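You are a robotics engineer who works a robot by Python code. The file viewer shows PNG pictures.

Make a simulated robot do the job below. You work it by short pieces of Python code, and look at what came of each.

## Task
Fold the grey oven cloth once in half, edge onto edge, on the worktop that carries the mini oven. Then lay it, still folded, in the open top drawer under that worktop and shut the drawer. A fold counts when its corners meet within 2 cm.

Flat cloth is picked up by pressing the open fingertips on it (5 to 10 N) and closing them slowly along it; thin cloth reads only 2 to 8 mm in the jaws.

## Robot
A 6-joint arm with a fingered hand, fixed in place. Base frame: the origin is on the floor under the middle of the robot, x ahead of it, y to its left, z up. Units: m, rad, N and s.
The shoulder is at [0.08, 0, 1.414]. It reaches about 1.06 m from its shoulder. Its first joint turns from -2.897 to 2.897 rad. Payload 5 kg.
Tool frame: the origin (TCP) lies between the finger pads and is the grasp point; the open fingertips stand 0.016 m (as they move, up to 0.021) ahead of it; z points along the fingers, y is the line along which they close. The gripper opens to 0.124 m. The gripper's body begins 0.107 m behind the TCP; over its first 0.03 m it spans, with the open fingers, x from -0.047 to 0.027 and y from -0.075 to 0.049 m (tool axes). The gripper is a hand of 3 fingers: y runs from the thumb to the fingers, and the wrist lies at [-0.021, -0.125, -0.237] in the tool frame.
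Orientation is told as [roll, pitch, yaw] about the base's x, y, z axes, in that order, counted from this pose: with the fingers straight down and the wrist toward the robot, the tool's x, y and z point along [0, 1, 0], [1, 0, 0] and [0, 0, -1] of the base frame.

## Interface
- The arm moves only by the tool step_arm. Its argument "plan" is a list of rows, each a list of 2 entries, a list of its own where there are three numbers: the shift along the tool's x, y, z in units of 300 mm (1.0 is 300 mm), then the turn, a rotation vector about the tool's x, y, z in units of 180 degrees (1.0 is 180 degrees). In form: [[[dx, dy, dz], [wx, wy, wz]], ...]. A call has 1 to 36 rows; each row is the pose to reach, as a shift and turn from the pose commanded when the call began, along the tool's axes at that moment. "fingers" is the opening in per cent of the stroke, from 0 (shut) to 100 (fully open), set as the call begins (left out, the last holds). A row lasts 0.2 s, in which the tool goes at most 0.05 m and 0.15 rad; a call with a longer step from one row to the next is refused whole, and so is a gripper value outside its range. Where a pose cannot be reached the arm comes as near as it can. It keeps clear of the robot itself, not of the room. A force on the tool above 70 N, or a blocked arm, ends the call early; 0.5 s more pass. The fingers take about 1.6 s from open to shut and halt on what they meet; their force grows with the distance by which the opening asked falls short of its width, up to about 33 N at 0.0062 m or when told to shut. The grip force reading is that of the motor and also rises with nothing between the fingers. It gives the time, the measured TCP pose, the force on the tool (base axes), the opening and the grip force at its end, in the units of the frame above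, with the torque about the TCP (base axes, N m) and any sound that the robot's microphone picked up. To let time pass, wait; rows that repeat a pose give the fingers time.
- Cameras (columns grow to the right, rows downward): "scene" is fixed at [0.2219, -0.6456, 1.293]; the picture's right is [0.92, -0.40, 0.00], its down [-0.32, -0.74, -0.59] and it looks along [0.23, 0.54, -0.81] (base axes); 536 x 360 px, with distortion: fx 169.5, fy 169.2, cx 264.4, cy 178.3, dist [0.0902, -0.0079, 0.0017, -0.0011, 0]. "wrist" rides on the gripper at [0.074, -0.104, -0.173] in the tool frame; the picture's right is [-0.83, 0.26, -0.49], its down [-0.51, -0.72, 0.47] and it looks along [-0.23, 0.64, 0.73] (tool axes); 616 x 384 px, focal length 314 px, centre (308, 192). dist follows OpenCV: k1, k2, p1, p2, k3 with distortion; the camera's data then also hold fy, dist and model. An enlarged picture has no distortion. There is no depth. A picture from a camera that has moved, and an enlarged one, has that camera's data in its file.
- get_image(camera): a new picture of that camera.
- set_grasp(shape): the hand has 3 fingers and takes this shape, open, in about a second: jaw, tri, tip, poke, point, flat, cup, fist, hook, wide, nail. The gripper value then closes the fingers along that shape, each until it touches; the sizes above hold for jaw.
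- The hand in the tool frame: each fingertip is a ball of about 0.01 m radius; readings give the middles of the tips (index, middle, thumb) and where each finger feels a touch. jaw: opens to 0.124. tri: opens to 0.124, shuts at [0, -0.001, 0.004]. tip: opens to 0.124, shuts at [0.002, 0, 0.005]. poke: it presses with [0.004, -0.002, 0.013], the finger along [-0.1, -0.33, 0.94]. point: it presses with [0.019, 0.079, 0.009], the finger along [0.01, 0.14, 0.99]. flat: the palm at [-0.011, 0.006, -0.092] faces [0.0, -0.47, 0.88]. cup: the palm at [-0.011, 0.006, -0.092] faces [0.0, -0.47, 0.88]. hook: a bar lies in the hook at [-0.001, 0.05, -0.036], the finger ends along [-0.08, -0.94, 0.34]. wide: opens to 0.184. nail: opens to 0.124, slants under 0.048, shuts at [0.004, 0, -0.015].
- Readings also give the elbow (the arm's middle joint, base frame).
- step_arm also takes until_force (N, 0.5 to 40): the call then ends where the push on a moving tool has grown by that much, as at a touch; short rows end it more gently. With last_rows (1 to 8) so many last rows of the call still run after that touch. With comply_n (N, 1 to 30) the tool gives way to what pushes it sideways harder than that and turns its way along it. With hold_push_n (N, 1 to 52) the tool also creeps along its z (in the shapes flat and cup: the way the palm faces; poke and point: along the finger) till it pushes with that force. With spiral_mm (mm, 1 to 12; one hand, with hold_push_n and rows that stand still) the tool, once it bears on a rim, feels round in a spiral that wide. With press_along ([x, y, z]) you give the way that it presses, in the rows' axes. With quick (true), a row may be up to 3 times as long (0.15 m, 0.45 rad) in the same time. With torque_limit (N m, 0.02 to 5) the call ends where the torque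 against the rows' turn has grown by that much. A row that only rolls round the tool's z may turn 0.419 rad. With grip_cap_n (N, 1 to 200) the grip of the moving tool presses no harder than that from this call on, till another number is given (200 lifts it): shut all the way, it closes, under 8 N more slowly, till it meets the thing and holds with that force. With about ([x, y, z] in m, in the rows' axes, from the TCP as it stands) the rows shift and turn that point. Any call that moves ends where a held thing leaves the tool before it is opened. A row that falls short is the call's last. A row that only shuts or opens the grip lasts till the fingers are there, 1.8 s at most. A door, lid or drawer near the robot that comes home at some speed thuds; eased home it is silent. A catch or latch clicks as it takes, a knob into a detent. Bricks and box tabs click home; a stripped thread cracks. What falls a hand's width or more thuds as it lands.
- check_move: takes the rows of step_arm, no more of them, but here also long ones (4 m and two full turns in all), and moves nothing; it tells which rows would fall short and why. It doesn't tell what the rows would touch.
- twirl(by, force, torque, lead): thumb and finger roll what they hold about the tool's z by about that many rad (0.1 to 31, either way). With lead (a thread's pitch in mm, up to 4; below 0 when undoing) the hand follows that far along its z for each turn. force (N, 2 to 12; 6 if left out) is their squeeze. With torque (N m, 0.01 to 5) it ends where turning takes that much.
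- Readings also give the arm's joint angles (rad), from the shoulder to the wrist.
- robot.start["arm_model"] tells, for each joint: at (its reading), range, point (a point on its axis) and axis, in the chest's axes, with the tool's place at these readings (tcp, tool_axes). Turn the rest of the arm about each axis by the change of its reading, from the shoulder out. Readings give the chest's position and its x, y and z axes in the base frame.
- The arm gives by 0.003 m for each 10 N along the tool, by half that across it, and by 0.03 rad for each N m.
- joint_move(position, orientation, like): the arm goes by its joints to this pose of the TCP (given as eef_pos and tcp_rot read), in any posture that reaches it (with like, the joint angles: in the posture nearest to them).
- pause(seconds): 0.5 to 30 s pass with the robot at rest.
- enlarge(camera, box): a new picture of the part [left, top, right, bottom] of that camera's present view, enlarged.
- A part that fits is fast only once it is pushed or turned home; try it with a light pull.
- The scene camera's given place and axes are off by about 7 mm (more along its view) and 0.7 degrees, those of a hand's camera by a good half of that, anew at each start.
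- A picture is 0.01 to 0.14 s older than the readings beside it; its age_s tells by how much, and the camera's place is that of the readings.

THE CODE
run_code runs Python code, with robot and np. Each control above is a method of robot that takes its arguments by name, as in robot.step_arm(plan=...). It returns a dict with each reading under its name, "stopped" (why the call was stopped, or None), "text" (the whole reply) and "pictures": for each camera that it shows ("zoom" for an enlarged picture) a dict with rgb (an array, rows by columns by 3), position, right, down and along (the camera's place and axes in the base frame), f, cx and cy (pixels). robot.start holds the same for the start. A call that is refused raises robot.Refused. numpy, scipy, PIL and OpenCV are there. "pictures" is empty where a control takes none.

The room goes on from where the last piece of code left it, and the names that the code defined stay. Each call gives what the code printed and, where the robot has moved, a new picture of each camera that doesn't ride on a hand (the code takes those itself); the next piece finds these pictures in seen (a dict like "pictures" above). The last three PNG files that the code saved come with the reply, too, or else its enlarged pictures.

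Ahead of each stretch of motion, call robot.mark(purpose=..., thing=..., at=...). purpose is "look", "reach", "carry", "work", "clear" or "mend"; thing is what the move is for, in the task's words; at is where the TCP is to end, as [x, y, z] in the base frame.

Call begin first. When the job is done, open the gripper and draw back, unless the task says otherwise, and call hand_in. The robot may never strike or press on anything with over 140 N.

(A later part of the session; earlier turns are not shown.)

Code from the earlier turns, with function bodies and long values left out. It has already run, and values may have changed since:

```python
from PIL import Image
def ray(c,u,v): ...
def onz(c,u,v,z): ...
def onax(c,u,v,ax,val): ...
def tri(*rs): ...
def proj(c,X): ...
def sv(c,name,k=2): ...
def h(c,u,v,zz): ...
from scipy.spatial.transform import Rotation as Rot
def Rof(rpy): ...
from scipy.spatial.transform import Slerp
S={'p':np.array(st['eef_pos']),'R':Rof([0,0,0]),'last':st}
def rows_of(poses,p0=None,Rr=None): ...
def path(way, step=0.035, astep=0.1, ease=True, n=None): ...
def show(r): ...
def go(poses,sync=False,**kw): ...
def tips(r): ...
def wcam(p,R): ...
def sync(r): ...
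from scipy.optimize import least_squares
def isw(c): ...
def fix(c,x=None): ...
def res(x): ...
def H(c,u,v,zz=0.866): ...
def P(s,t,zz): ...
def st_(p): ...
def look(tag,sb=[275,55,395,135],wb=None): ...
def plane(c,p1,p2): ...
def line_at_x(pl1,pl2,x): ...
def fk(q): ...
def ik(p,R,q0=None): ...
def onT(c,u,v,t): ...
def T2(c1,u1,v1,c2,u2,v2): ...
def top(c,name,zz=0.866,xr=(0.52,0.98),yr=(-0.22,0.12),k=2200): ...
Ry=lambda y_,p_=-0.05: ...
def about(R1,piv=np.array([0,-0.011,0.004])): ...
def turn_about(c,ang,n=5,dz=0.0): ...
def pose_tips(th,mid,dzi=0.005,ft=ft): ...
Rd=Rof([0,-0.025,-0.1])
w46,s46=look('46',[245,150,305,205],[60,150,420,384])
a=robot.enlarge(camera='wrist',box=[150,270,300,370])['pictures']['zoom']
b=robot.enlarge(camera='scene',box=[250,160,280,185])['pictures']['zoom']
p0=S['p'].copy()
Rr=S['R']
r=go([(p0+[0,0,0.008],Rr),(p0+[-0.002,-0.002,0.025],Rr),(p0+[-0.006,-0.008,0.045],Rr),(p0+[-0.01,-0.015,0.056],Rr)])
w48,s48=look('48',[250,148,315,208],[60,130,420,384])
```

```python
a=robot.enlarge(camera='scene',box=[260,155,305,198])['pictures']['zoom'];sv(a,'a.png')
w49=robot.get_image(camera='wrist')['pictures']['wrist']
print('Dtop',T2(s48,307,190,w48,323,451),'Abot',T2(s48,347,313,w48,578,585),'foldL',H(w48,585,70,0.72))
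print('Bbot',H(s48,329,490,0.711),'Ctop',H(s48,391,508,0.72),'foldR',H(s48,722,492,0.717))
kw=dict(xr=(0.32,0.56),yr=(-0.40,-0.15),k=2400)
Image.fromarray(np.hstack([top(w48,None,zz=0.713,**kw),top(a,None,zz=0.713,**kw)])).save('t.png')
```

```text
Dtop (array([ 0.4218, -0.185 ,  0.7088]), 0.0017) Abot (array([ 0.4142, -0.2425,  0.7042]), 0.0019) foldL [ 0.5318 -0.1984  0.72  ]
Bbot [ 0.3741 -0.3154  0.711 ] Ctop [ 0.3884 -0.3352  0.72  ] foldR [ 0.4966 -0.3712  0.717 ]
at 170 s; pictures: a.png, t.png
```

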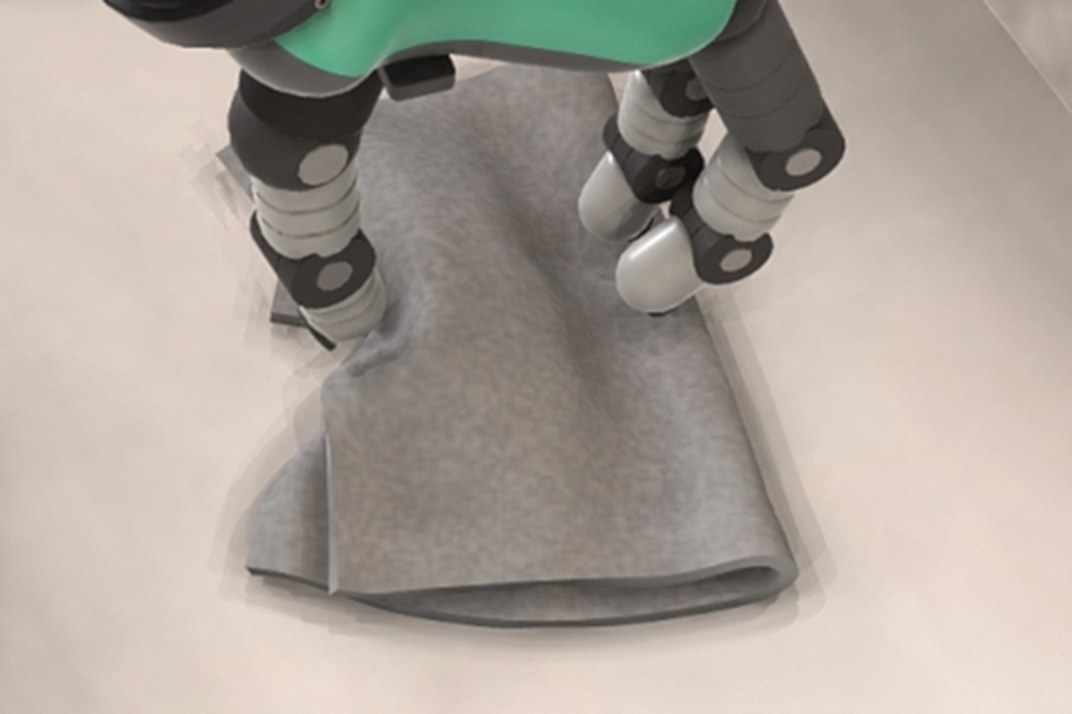

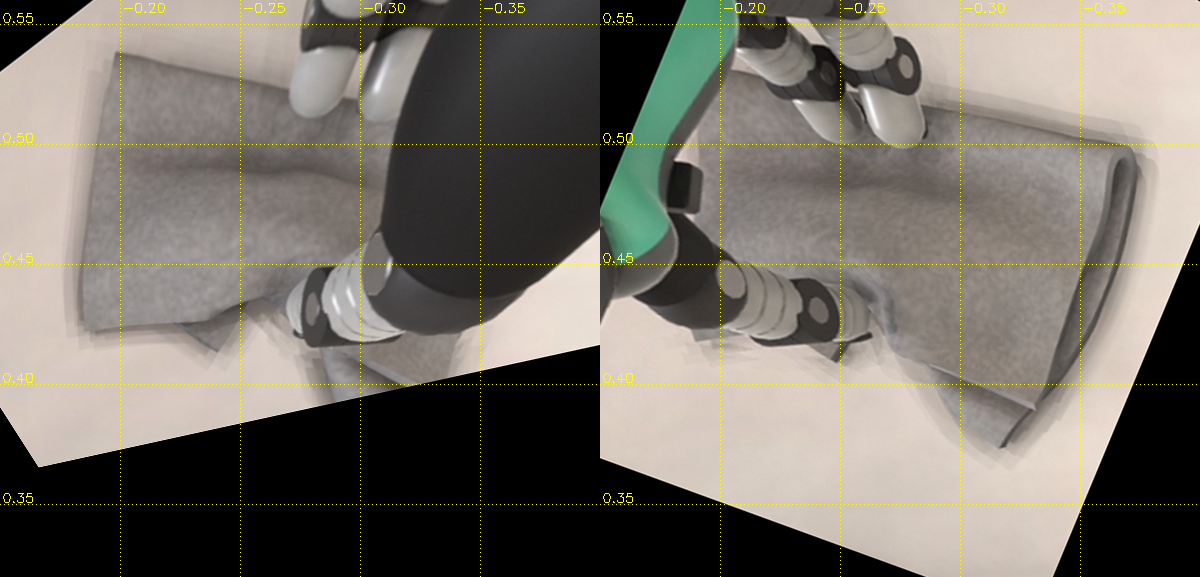

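```python
ft=np.array([[0.0077,0.0373,0.0048],[-0.016,0.0381,0.0049],[0.0005,-0.0405,0.0042]])
def pose_tips(th,mid,dzi=0.005,ft=ft,y0=None):
    dv=np.array(mid)-np.array(th);y0=np.arctan2(dv[1],dv[0])
    def f(x):
        R=Rof(x[3:]);T=x[:3]+ft@R.T;dm=T[1]-T[2]
        return np.r_[T[2]-th,dm[2]-dv[2],(dm[0]*dv[1]-dm[1]*dv[0])/0.06,T[0,2]-T[1,2]-dzi]
    x=least_squares(f,np.r_[th,0,0,y0]).x;return x[:3],Rof(x[3:]),x[3:]
def ft_at(pc):
    hh=0.0105+pc/100*0.0615
    return np.array([[0.008,hh-0.001,0.0048],[-0.016,hh-0.0005,0.0047],[0.0003,-hh-0.001,0.0042-0.002*max(0,pc-50)/50]])
th=np.array([0.418,-0.241,0.7185]);md=np.array([0.382,-0.312,0.7185]);print(np.linalg.norm(md-th))
pt,Rt,rpy=pose_tips(th,md,0.007,ft_at(45));print(pt,rpy,pt+ft_at(45)@Rt.T)
q,e=ik(pt,Rt);print(q,e,fk(q)[2][3:],'cam',wcam(pt,Rt)['position'])
mid=Slerp([0,1],Rot.from_matrix([S['R'],Rt]))
pp=path([([0.445,-0.278,0.772],mid(0.15).as_matrix()),([0.41,-0.275,0.775],mid(0.65).as_matrix()),(pt+[0,0,0.025],Rt)],step=0.015,astep=0.11)
cm=robot.check_move(plan=rows_of(pp))['text'];print(len(pp),cm)
if cm.startswith('every'):
    robot.mark(purpose='mend',thing='folded grey oven cloth',at=pt.tolist())
    r=go(pp,fingers=45)
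    w50,s50=look('50',[245,150,310,205],[100,130,420,384]);print(tips(r))
```

```text
0.07960527620704547
[ 0.4061 -0.278   0.7251] [ 0.3024 -0.0693 -1.8426] [[ 0.4048 -0.3163  0.7255]
 [ 0.3825 -0.3111  0.7185]
 [ 0.418  -0.241   0.7185]]
[ 0.4035 -0.2488  0.      1.7495 -0.7256 -1.1906  1.7029] 5.068950087914991e-09 [[ 0.0208  0.0242  1.0017]
 [ 0.1263 -0.0209  0.954 ]
 [ 0.3559 -0.1189  0.9364]
 [ 0.3596 -0.1674  0.886 ]] cam [ 0.4558 -0.17    0.9047]
19 would fall short: row 15, 16, 17, 18, 19 (row 15: the arm would meet the robot's body; short by 0.005 m and 0.14 rad; another posture of the arm reaches the last pose)
fingertips at the last pose, as now bent (base frame): [[0.405, -0.316, 0.749], [0.383, -0.31, 0.742], [0.418, -0.24, 0.743]]
at 170 s; pictures: scene
```

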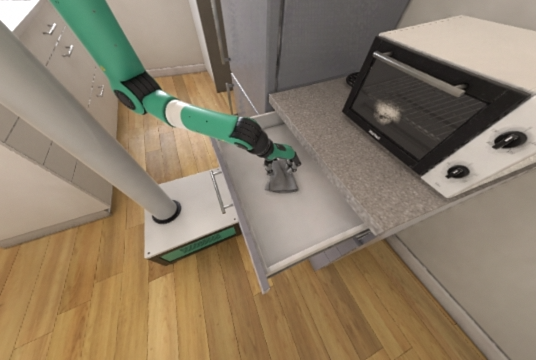

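```python
def pose2(th,fg,k,dz_other,ft):
    # thumb at th, finger k (0 index,1 middle) towards fg, other finger dz_other higher
    dv=np.array(fg)-np.array(th);y0=np.arctan2(dv[1],dv[0])
    def f(x):
        R=Rof(x[3:]);T=x[:3]+ft@R.T;dm=T[k]-T[2]
        return np.r_[T[2]-th,dm[2]-dv[2],(dm[0]*dv[1]-dm[1]*dv[0])/0.06,T[1-k,2]-T[k,2]-dz_other]
    x=least_squares(f,np.r_[th,0,0,y0]).x;return x[:3],Rof(x[3:]),x[3:]
def chk(p,R):
    q,e=ik(p,R);mid=Slerp([0,1],Rot.from_matrix([S['R'],R]))
    t=robot.check_move(plan=rows_of([(np.array([0.43,-0.278,0.775]),mid(0.5).as_matrix()),(p+[0,0,0.025],R),(p,R)]))['text'].split('\n')[0]
    print(q.round(2),'wrist',fk(q)[2][5],'cam',wcam(p,R)['position'],t)
for dz in (0.0,0.004):
    p,R,rp=pose2(th,md,1,dz,ft_at(45));print('A',dz,rp);chk(p,R)
for dz in (0.0,0.007):
    p,R,rp=pose2(md,th,0,dz,ft_at(45));print('B',dz,rp);chk(p,R)
    p,R,rp=pose2([0.378,-0.335,0.7185],[0.41,-0.195,0.7185],0,dz,ft_at(100));print('B end',dz,rp);chk(p,R)
```

```text
A 0.0 [ 0.0043 -0.0074 -1.8311]
[ 0.42 -0.09  0.    1.67 -0.65 -1.48  1.45] wrist [ 0.4186 -0.1507  0.9595] cam [ 0.5055 -0.1952  0.8956] every row is in reach
A 0.004 [ 0.1727 -0.0428 -1.8353]
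[ 0.41 -0.18  0.    1.73 -0.68 -1.32  1.58] wrist [ 0.3824 -0.1323  0.949 ] cam [ 0.4777 -0.1811  0.9028] every row is in reach
B 0.0 [ 0.0043 -0.0074  1.001 ]
[ 0.97  0.19  0.    1.34  0.61 -1.78 -1.91] wrist [ 0.354  -0.3979  0.9594] cam [ 0.2847 -0.329   0.8956] every row is in reach
B end 0.0 [ 0.0045 -0.0178  1.2926]
[ 0.91  0.23  0.    1.28  0.55 -1.9  -2.13] wrist [ 0.3845 -0.3952  0.9571] cam [ 0.2985 -0.3485  0.8936] every row is in reach
B 0.007 [-0.2912 -0.0365  1.0075]
[ 1.05  0.04  0.    1.51  0.73 -1.64 -2.13] wrist [ 0.2905 -0.3658  0.9529] cam [ 0.2416 -0.3071  0.8648] every row is in reach
B end 0.007 [-0.2913 -0.0326  1.3001]
[ 1.01  0.1   0.    1.44  0.69 -1.8  -2.34] wrist [ 0.3158 -0.3795  0.9525] cam [ 0.2519 -0.3378  0.8642] every row is in reach
at 170 s; pictures: scene
```

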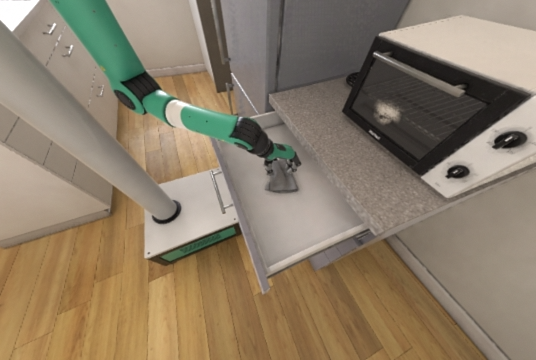

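```python
robot.mark(purpose='mend',thing='folded grey oven cloth',at=[0.40,-0.277,0.724])
r=go(path([([0.445,-0.278,0.772],Rof([0.01,-0.02,-0.35])),([0.415,-0.278,0.778],Rof([0.05,-0.02,-1.3])),([0.403,-0.278,0.768],Rof([0.08,-0.02,-1.95]))],step=0.015,astep=0.12))
r=robot.set_grasp(shape='tip');show(r);S['last']=r
w50,s50=look('50',[240,145,310,205],[100,130,420,384]);print(tips(r))
```

```text
{'stopped': None, 'clock': 173.5, 'eef_pos': [0.4037, -0.2765, 0.7673], 'tcp_rot': [0.086, -0.023, -1.947], 'wrist_force': [1.2, -0.1, 0.6], 'moment': [-0.02, 0.03, 0.02], 'grip_width': 0.0522, 'finger_force': 0.1, 'shape': 'jaw', 'fingertips': [[0.0074, 0.0378, 0.0063], [-0.0161, 0.0376, 0.0046], [0.0008, -0.0389, 0.0041]], 'joint angles': [0.398, -0.117, 0.0, 1.801, -0.665, -1.58, 1.534], 'elbow': [0.0705, 0.0022, 0.9986], "joints allow a turn about the tool's z of": [0.698, -3.316]}
{'stopped': None, 'clock': 174.4, 'eef_pos': [0.4038, -0.2767, 0.7674], 'tcp_rot': [0.084, -0.021, -1.946], 'wrist_force': [0.5, 0.2, 0.6], 'moment': [-0.01, 0.01, -0.03], 'grip_width': 0.1178, 'finger_force': 0.1, 'shape': 'tip', 'fingertips': [[0.0009, 0.0704, 0.003], [-0.0127, -0.0045, -0.0514], [0.0012, -0.0695, 0.0033]], 'joint angles': [0.4, -0.117, 0.0, 1.803, -0.665, -1.58, 1.531], 'elbow': [0.0705, 0.0022, 0.9986]}
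[[ 0.3791 -0.3427  0.766 ]
 [ 0.39   -0.2653  0.8174]
 [ 0.4306 -0.2127  0.7628]]
at 174 s; pictures: scene, w50.png, s50.png
```

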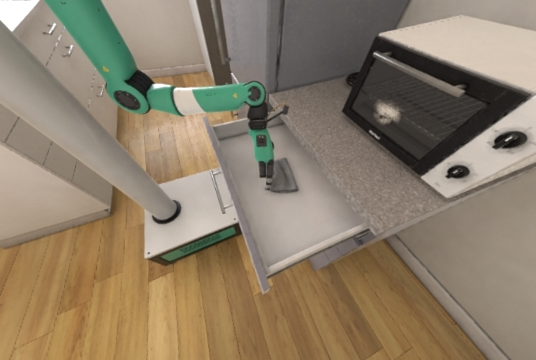

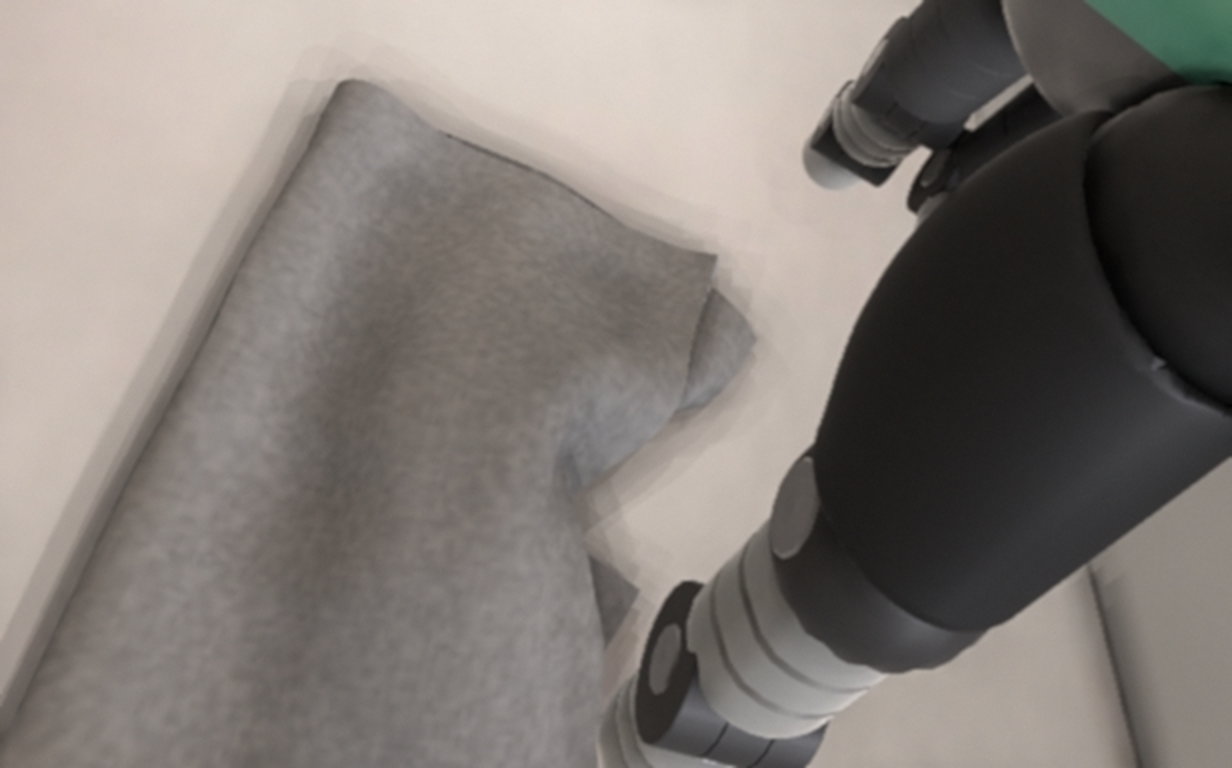

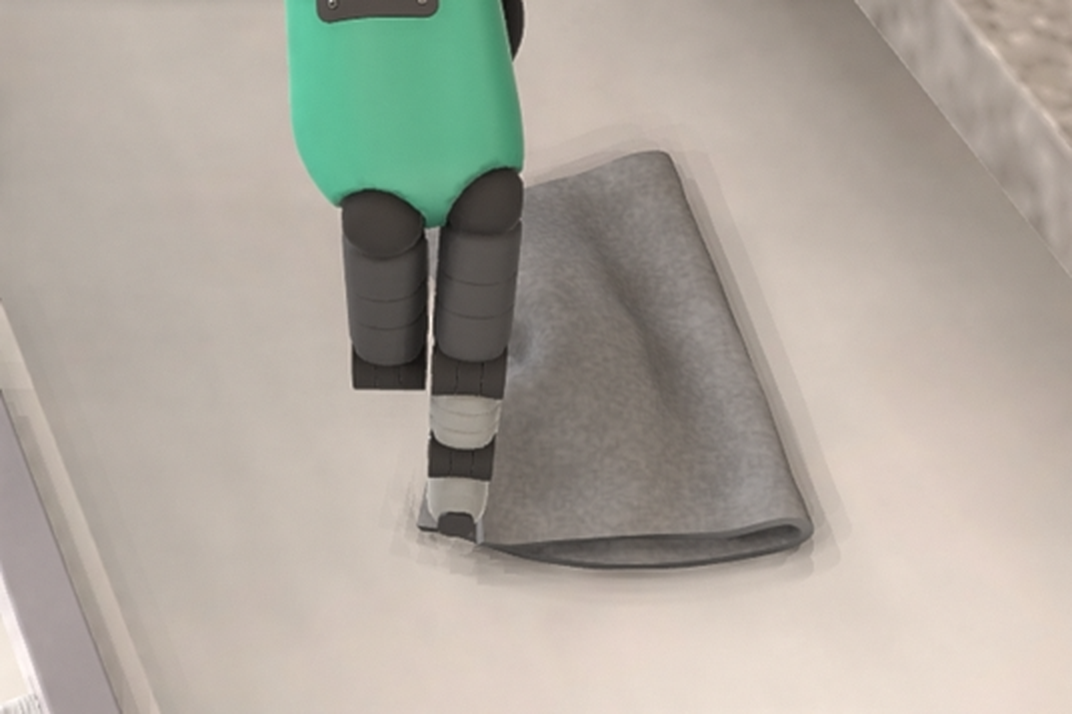

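```python
w51,s51=look('51',[240,145,310,205])
print(S['p'],S['R'])
```

```text
[ 0.403 -0.278  0.768] [[ 0.9266 -0.3701  0.0669]
 [-0.3675 -0.9288 -0.0481]
 [ 0.0799  0.02   -0.9966]]
at 174 s; pictures: w51.png, s51.png
```

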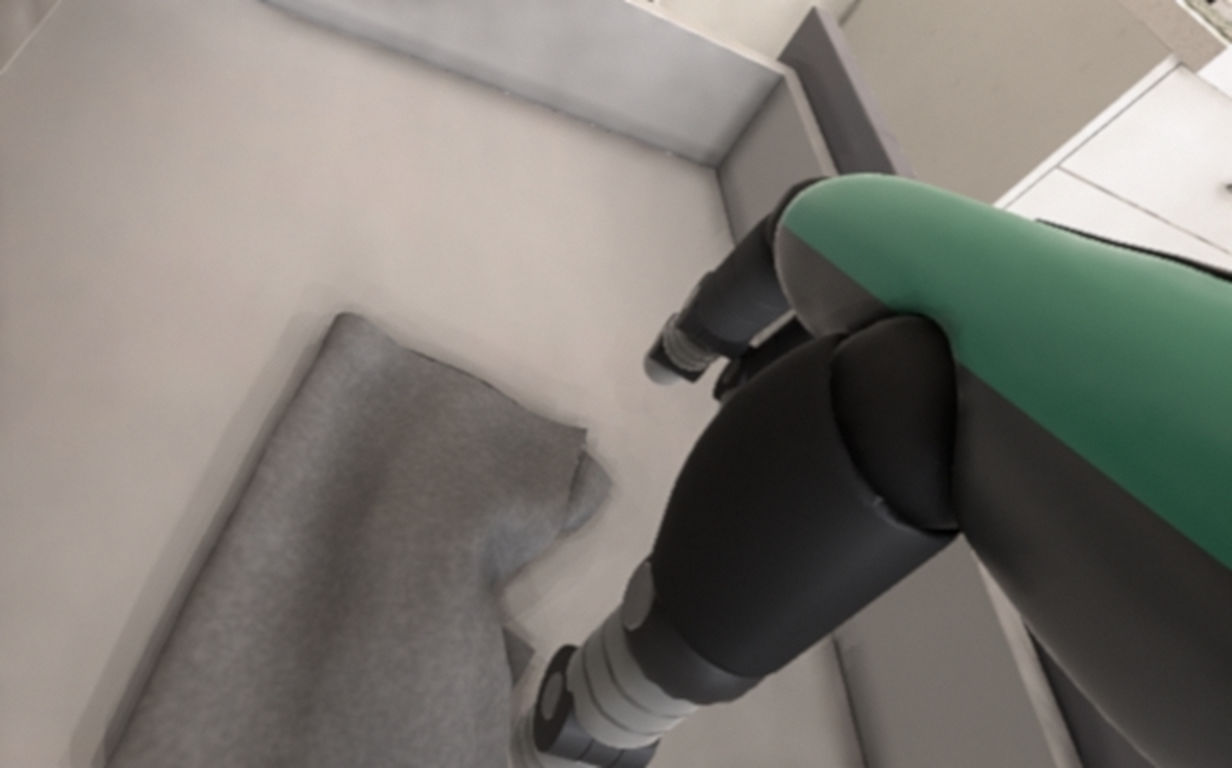

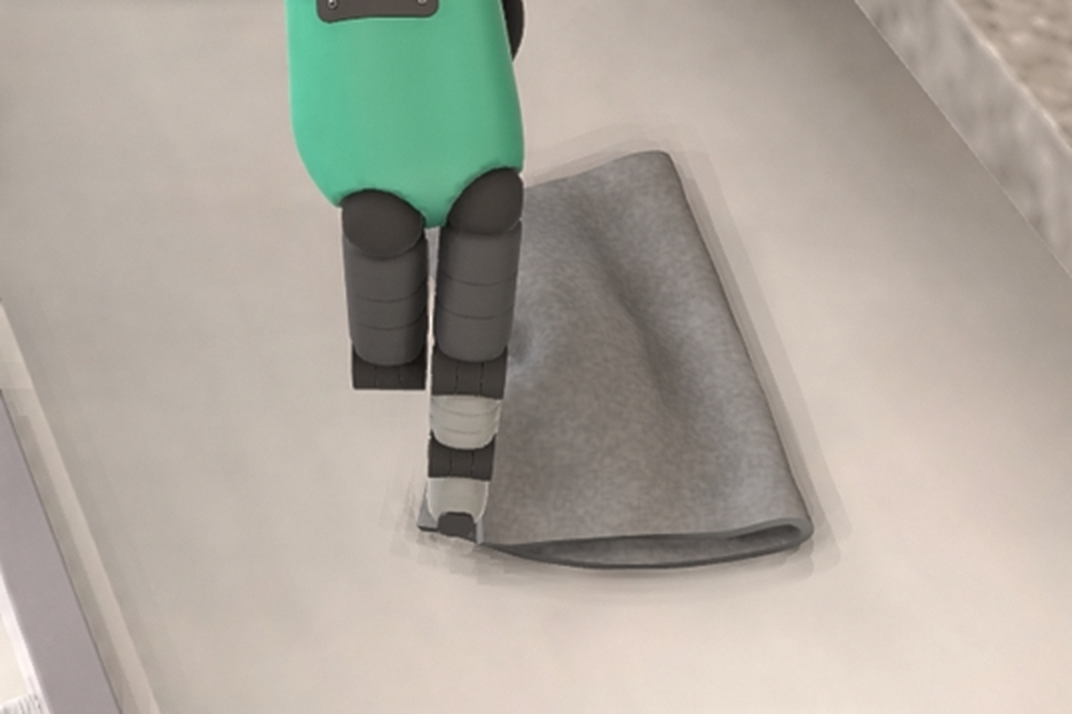

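```python
w52,s52=look('52',[240,145,310,205],[200,180,360,384])
print(w52['rgb'].shape)
r=S['last'];print(r['text'])
```

```text
(384, 616, 3)
clock: 174.4
eef_pos: [0.4038, -0.2767, 0.7674]
tcp_rot: [0.084, -0.021, -1.946]
wrist_force: [0.5, 0.2, 0.6]
moment: [-0.01, 0.01, -0.03]
grip_width: 0.1178
finger_force: 0.1
shape: tip
fingertips: [[0.0009, 0.0704, 0.003], [-0.0127, -0.0045, -0.0514], [0.0012, -0.0695, 0.0033]]
joint angles: [0.4, -0.117, 0.0, 1.803, -0.665, -1.58, 1.531]
elbow: [0.0705, 0.0022, 0.9986]
chest position: [-0.0005, -0.0008, 1.4135]
chest axes: [[1.0, -0.0002, 0.0], [0.0002, 1.0, 0.0], [0.0, 0.0, 1.0]]
at 174 s; pictures: w52.png, s52.png
```

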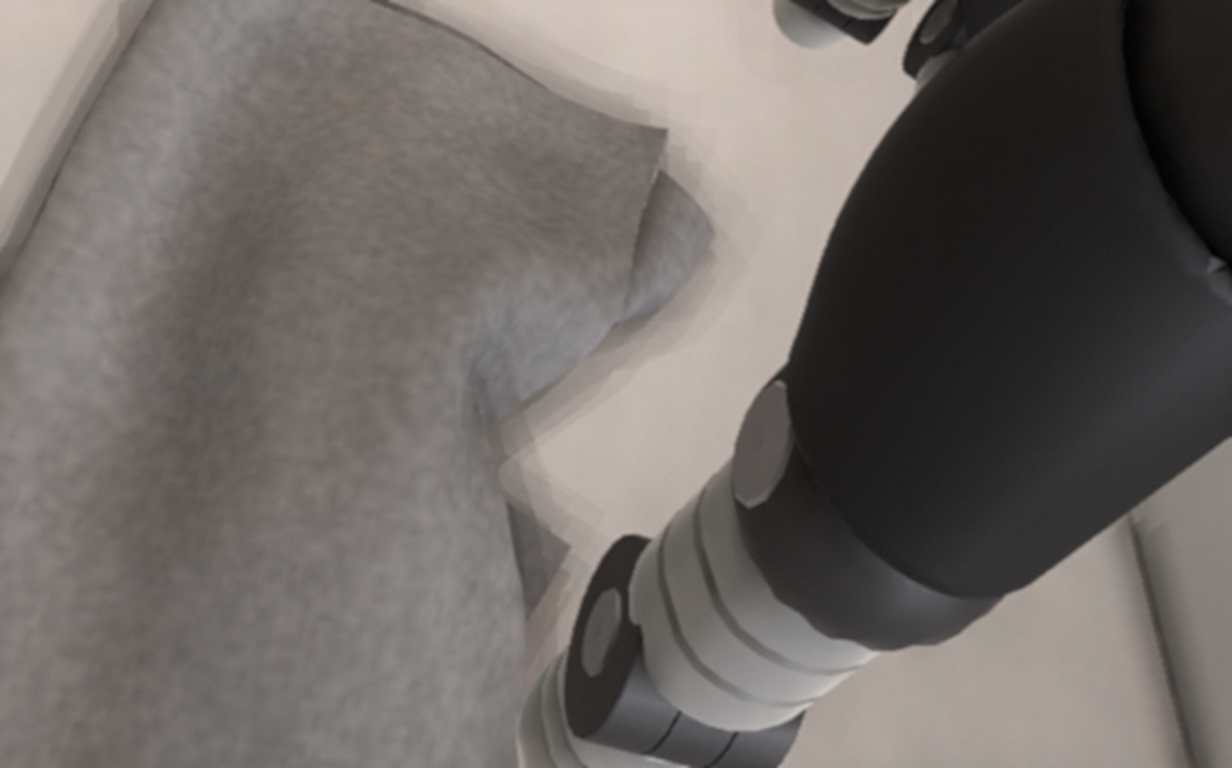

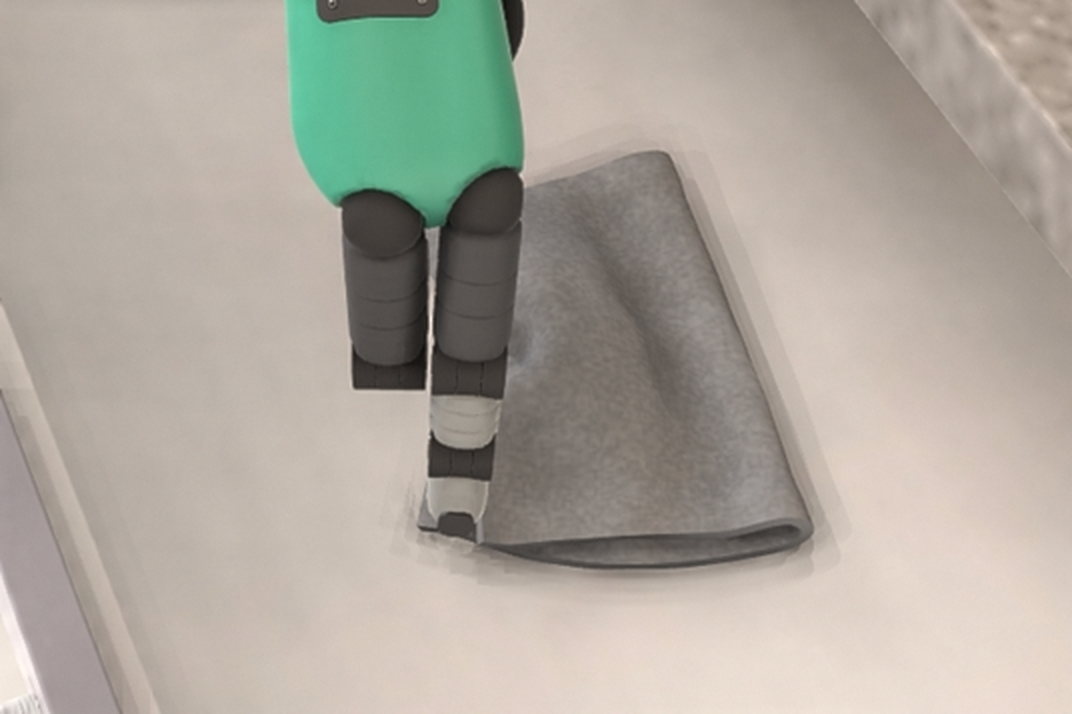

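```python
import os
print(os.getcwd(), sorted([f for f in os.listdir('.') if f.endswith('.png') and ('4' in f or '5' in f)]))
for nm,(u,v) in dict(A=(570,547),A1=(508,502),A2=(528,618),B=(714,238),B1=(660,170),B2=(615,325),C=(667,128)).items():
    print(nm,[np.round(H(w52,u,v,z),4) for z in (0.705,0.712,0.72)])
print('w50' in globals())
if 'w50' in globals():
    print('A',T2(w50,638,592,w52,570,547))
    print('B',T2(w50,756,340,w52,714,238))
    print('C',T2(w50,717,255,w52,667,128))
    sv(w50,'a_w50.png'); sv(s50,'a_s50.png')
top(w52,'t52.png',0.708,(0.33,0.55),(-0.40,-0.15),4000);
```

```text
/workdir/runs/start0 ['s14.png', 's15.png', 's24.png', 's25.png', 's34.png', 's35.png', 's4.png', 's40.png', 's41.png', 's42.png', 's43.png', 's44.png', 's45.png', 's46.png', 's47.png', 's48.png', 's5.png', 's50.png', 's51.png', 's52.png', 'w14.png', 'w15.png', 'w24.png', 'w25.png', 'w34.png', 'w35.png', 'w4.png', 'w40.png', 'w41.png', 'w42.png', 'w43.png', 'w44.png', 'w45.png', 'w46.png', 'w47.png', 'w48.png', 'w4z.png', 'w5.png', 'w50.png', 'w51.png', 'w52.png']
A [array([ 0.4171, -0.2463,  0.705 ]), array([ 0.4195, -0.2448,  0.712 ]), array([ 0.4223, -0.2432,  0.72  ])]
A1 [array([ 0.4297, -0.2544,  0.705 ]), array([ 0.4317, -0.2528,  0.712 ]), array([ 0.4341, -0.2509,  0.72  ])]
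A2 [array([ 0.4254, -0.2337,  0.705 ]), array([ 0.4276, -0.2327,  0.712 ]), array([ 0.4301, -0.2315,  0.72  ])]
B [array([ 0.38  , -0.3162,  0.705 ]), array([ 0.3835, -0.3127,  0.712 ]), array([ 0.3876, -0.3087,  0.72  ])]
B1 [array([ 0.3931, -0.3326,  0.705 ]), array([ 0.3963, -0.3286,  0.712 ]), array([ 0.3999, -0.3241,  0.72  ])]
B2 [array([ 0.4062, -0.2923,  0.705 ]), array([ 0.4089, -0.2895,  0.712 ]), array([ 0.4121, -0.2863,  0.72  ])]
C [array([ 0.3906, -0.3448,  0.705 ]), array([ 0.3938, -0.3404,  0.712 ]), array([ 0.3975, -0.3355,  0.72  ])]
True
A (array([ 0.4989, -0.1992,  0.9394]), 0.0)
B (array([ 0.4989, -0.1992,  0.9394]), 0.0)
C (array([ 0.4989, -0.1992,  0.9394]), 0.0)
at 174 s; pictures: a_w50.png, a_s50.png, t52.png
```

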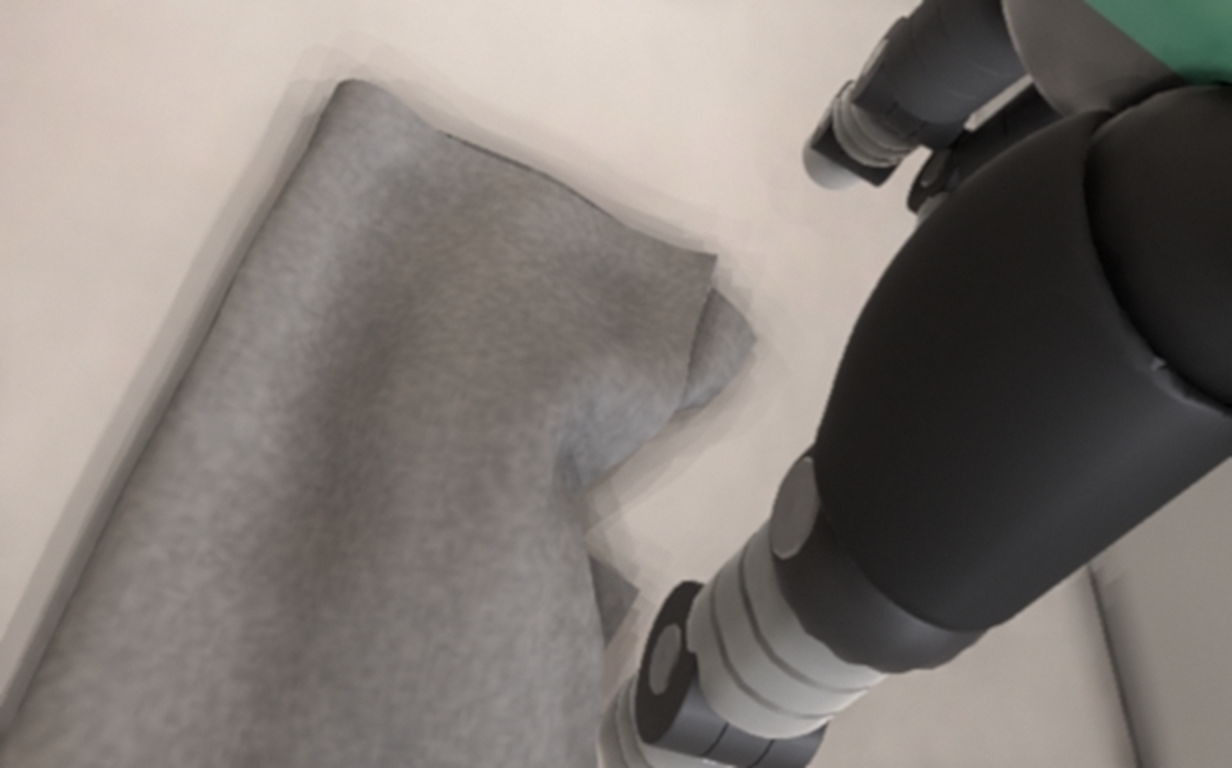

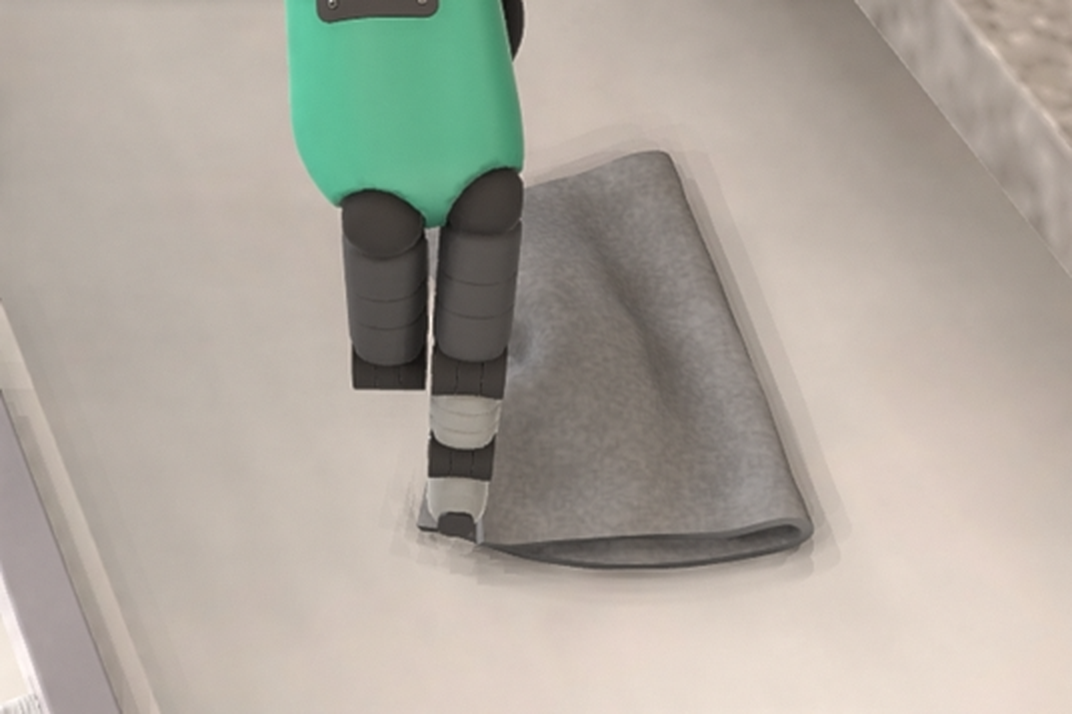

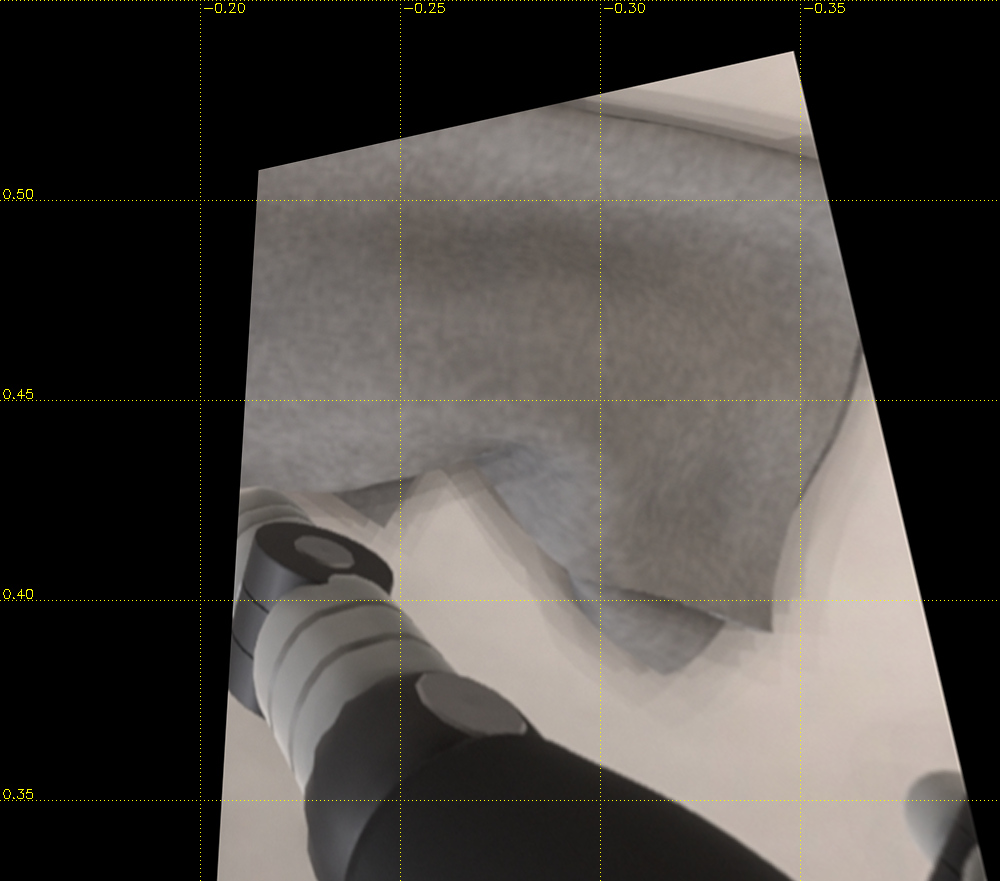

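View /workdir/runs/start0/w48.png

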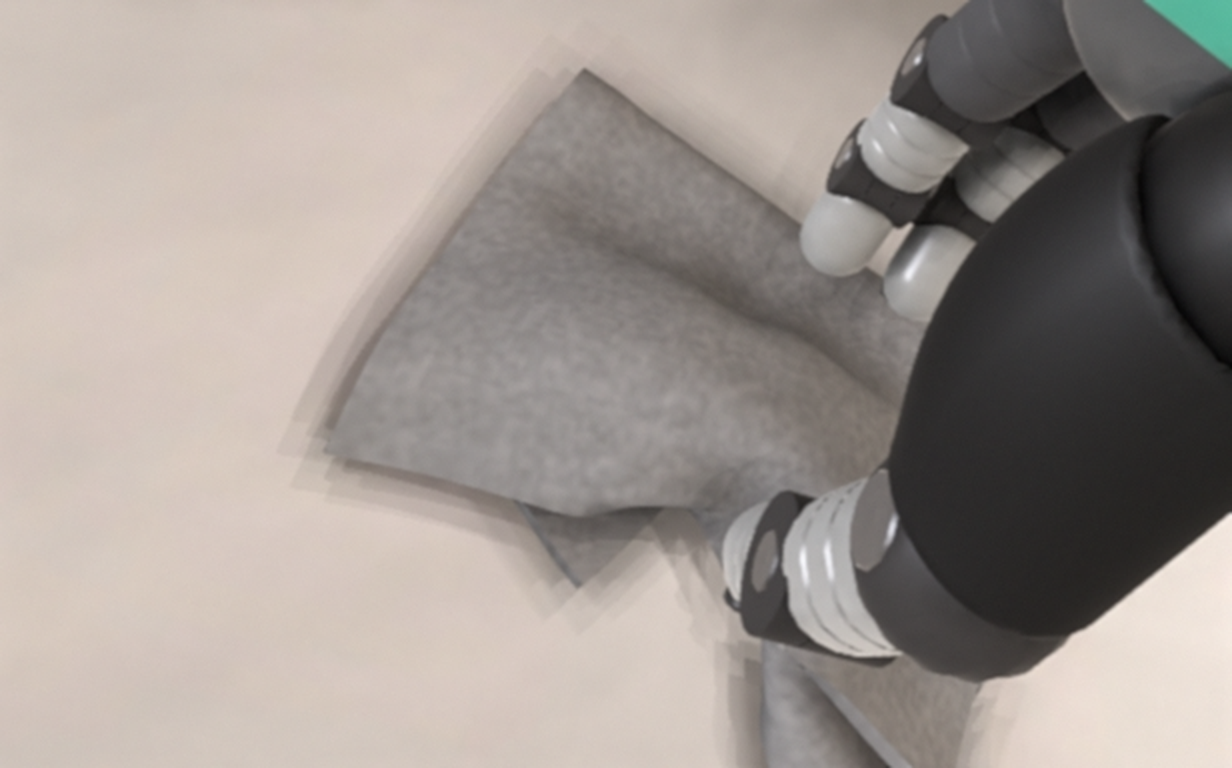

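View /workdir/runs/start0/s48.png

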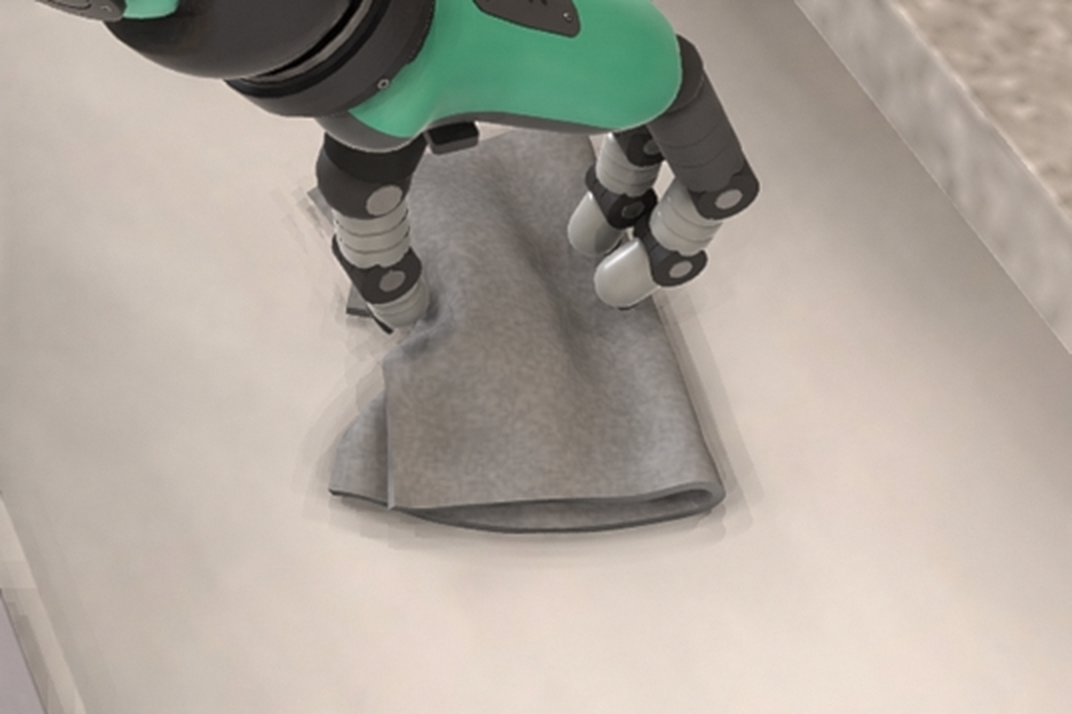

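View /workdir/runs/start0/w47.png

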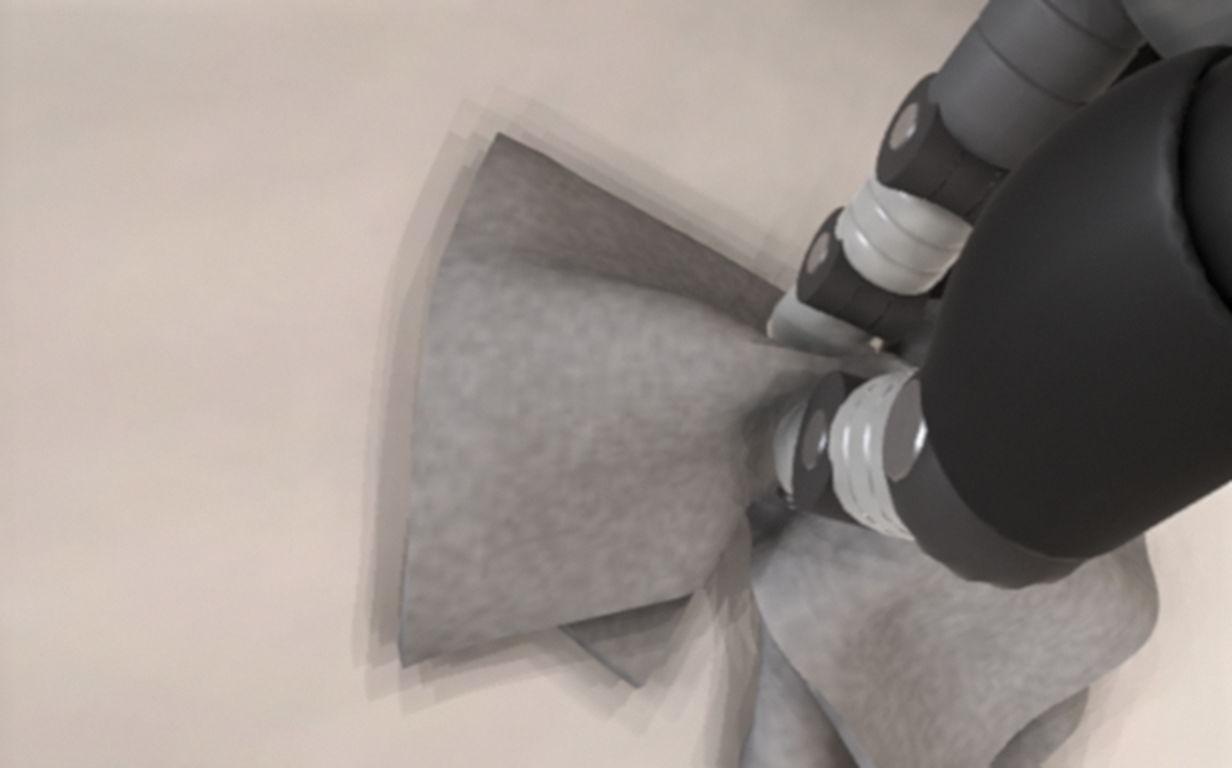

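View /workdir/runs/start0/s47.png

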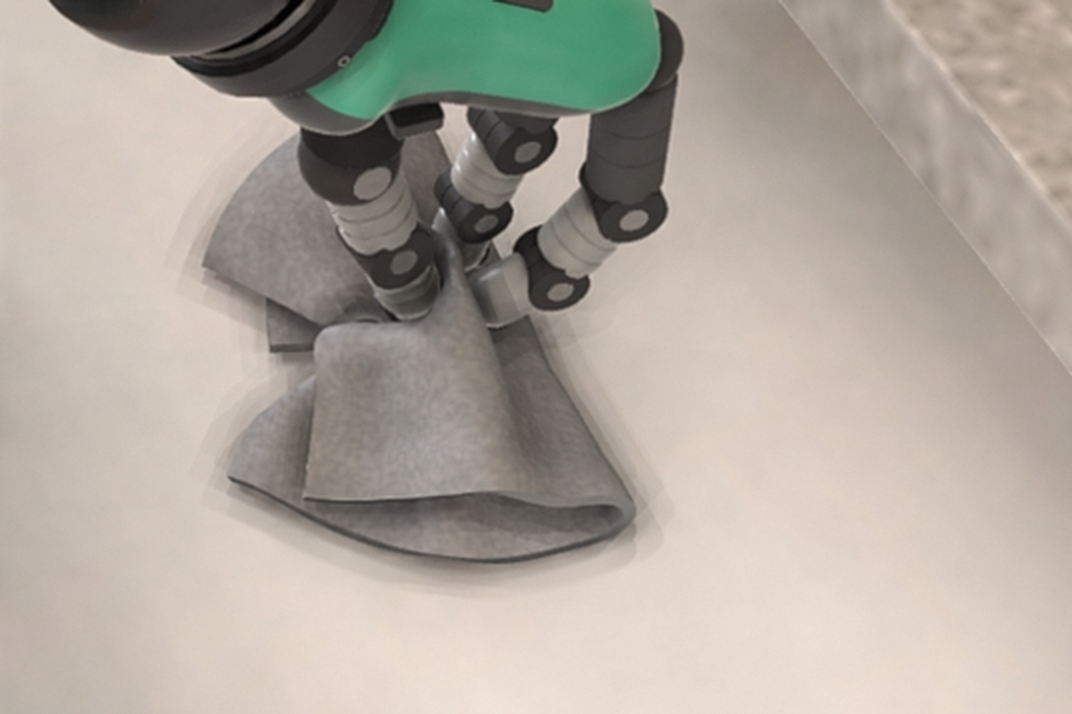

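```python
th=np.array([0.4195,-0.2445]);ix=np.array([0.3855,-0.316])
d=ix-th;yaw=np.arctan2(d[1],d[0]);L=np.linalg.norm(d);mid=(th+ix)/2
pc=(L/2-0.0105)/0.06*100
print(yaw,L,pc,mid)
R=Rof([0.08,0.0,yaw]);p=np.r_[mid,0.742]
ps=path([(p,R)],n=5)
print(robot.check_move(plan=rows_of(ps))['text'])
robot.mark(purpose='mend',thing='grey oven cloth',at=[float(p[0]),float(p[1]),0.722])
r=go(ps,fingers=float(round(pc)))
print(np.round(tips(r),4))
w53,s53=look('53',[240,145,310,205],[200,150,380,384])
```

```text
-2.0146725011805433 0.0791722805027113 48.476900418926085 [ 0.4025 -0.2802]
every row is in reach
fingertips at the last pose, as now bent (base frame): [[0.374, -0.342, 0.737], [0.389, -0.268, 0.794], [0.434, -0.215, 0.738]]
{'stopped': None, 'clock': 176.0, 'eef_pos': [0.4031, -0.2793, 0.7409], 'tcp_rot': [0.084, -0.004, -2.013], 'wrist_force': [-0.4, -0.6, 0.4], 'moment': [-0.01, 0.01, -0.01], 'grip_width': 0.0633, 'finger_force': 0.1, 'shape': 'tip', 'fingertips': [[-0.0005, 0.0383, 0.0051], [-0.0124, -0.0034, -0.0573], [0.0007, -0.0456, 0.0042]], 'joint angles': [0.41, -0.093, 0.0, 1.712, -0.653, -1.56, 1.616], 'elbow': [0.0799, 0.0031, 0.9984], "joints allow a turn about the tool's z of": [0.873, -3.665]}
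[[ 0.3866 -0.3139  0.7359]
 [ 0.3891 -0.2687  0.7969]
 [ 0.4236 -0.2386  0.7366]]
at 176 s; pictures: scene, w53.png, s53.png
```

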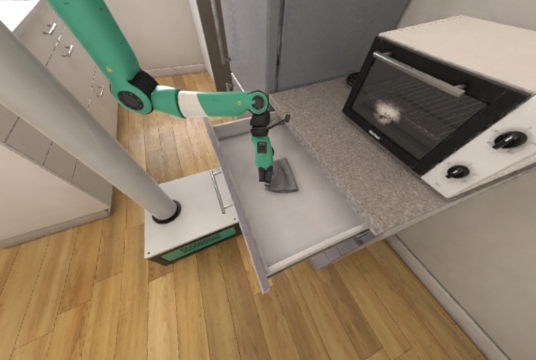

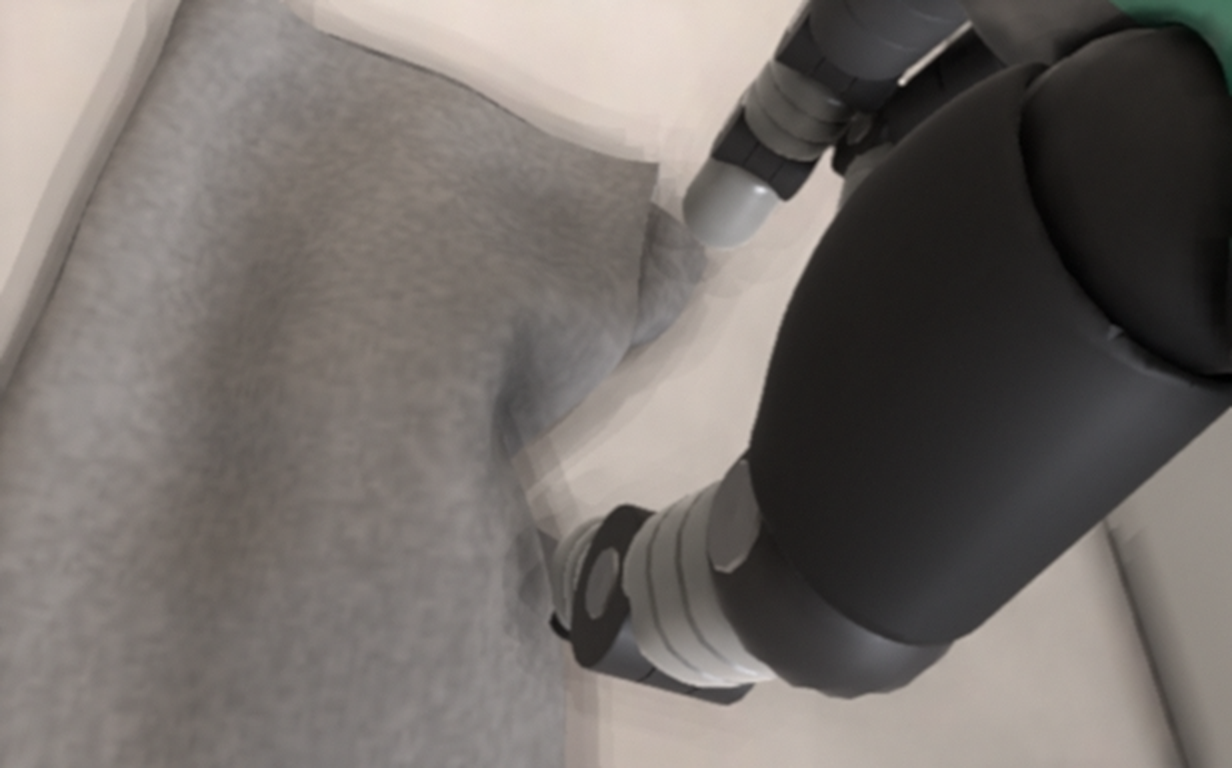

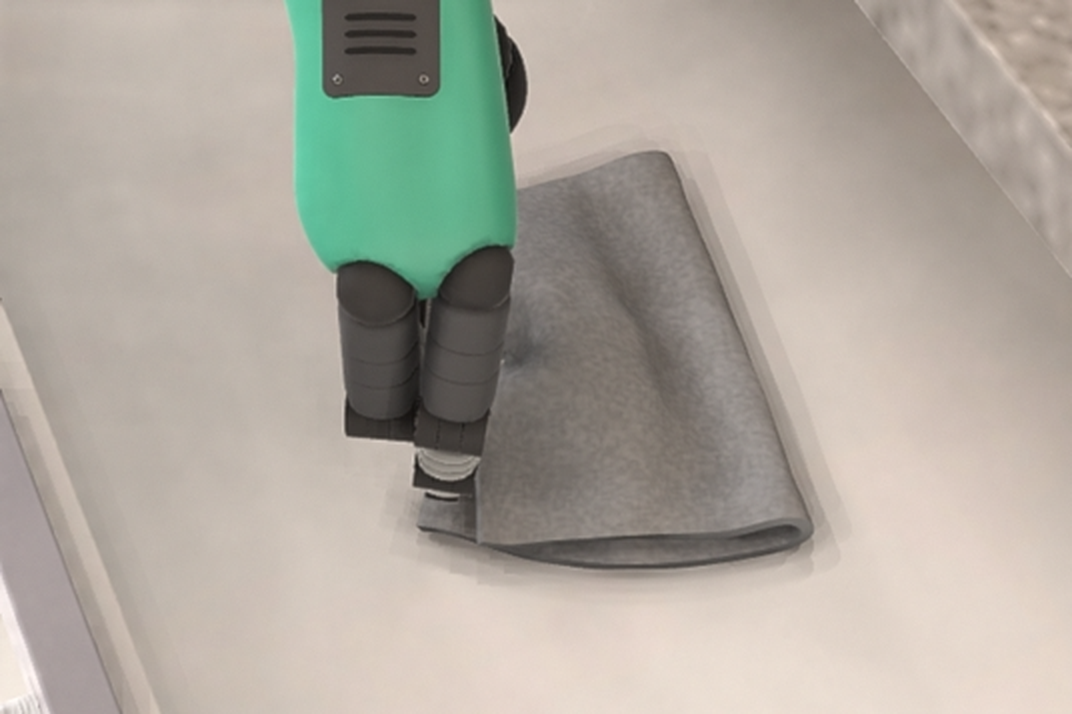

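```python
t=tips(r)
print('index px',2*proj(fix(w53),t[0]),'thumb px',2*proj(fix(w53),t[2]))
print('index px raw',2*proj(w53,t[0]))
print('C',T2(w53,658,163,w52,667,128),T2(w53,658,163,s53,478,543),T2(w52,667,128,s53,478,543))
print('B',T2(w53,707,262,w52,714,238),T2(w53,707,262,s53,418,527),T2(w52,714,238,s53,418,527))
if 'w48' in globals():
    print('A',T2(w48,580,586,w52,570,547), T2(s48,348,314,w52,570,547))
    print('D',T2(w48,326,450,s48,306,192))
w54,s54=look('54',[258,175,285,195],[250,200,340,350])
r2=robot.pause(seconds=0.5) if False else None
```

```text
index px [735.6583 211.4643] thumb px [623.6168 573.4485]
index px raw [722.7182 216.3932]
C (array([ 0.4056, -0.3241,  0.7374]), 0.0005) (array([ 0.3917, -0.335 ,  0.7168]), 0.0032) (array([ 0.3925, -0.3353,  0.7169]), 0.0041)
B (array([ 0.392 , -0.3043,  0.7287]), 0.0001) (array([ 0.3769, -0.3145,  0.7061]), 0.002) (array([ 0.3778, -0.3145,  0.7055]), 0.0028)
A (array([ 0.4165, -0.2452,  0.7026]), 0.0015) (array([ 0.4145, -0.245 ,  0.704 ]), 0.0027)
D (array([ 0.4217, -0.1854,  0.7084]), 0.0022)
at 176 s; pictures: w54.png, s54.png
```

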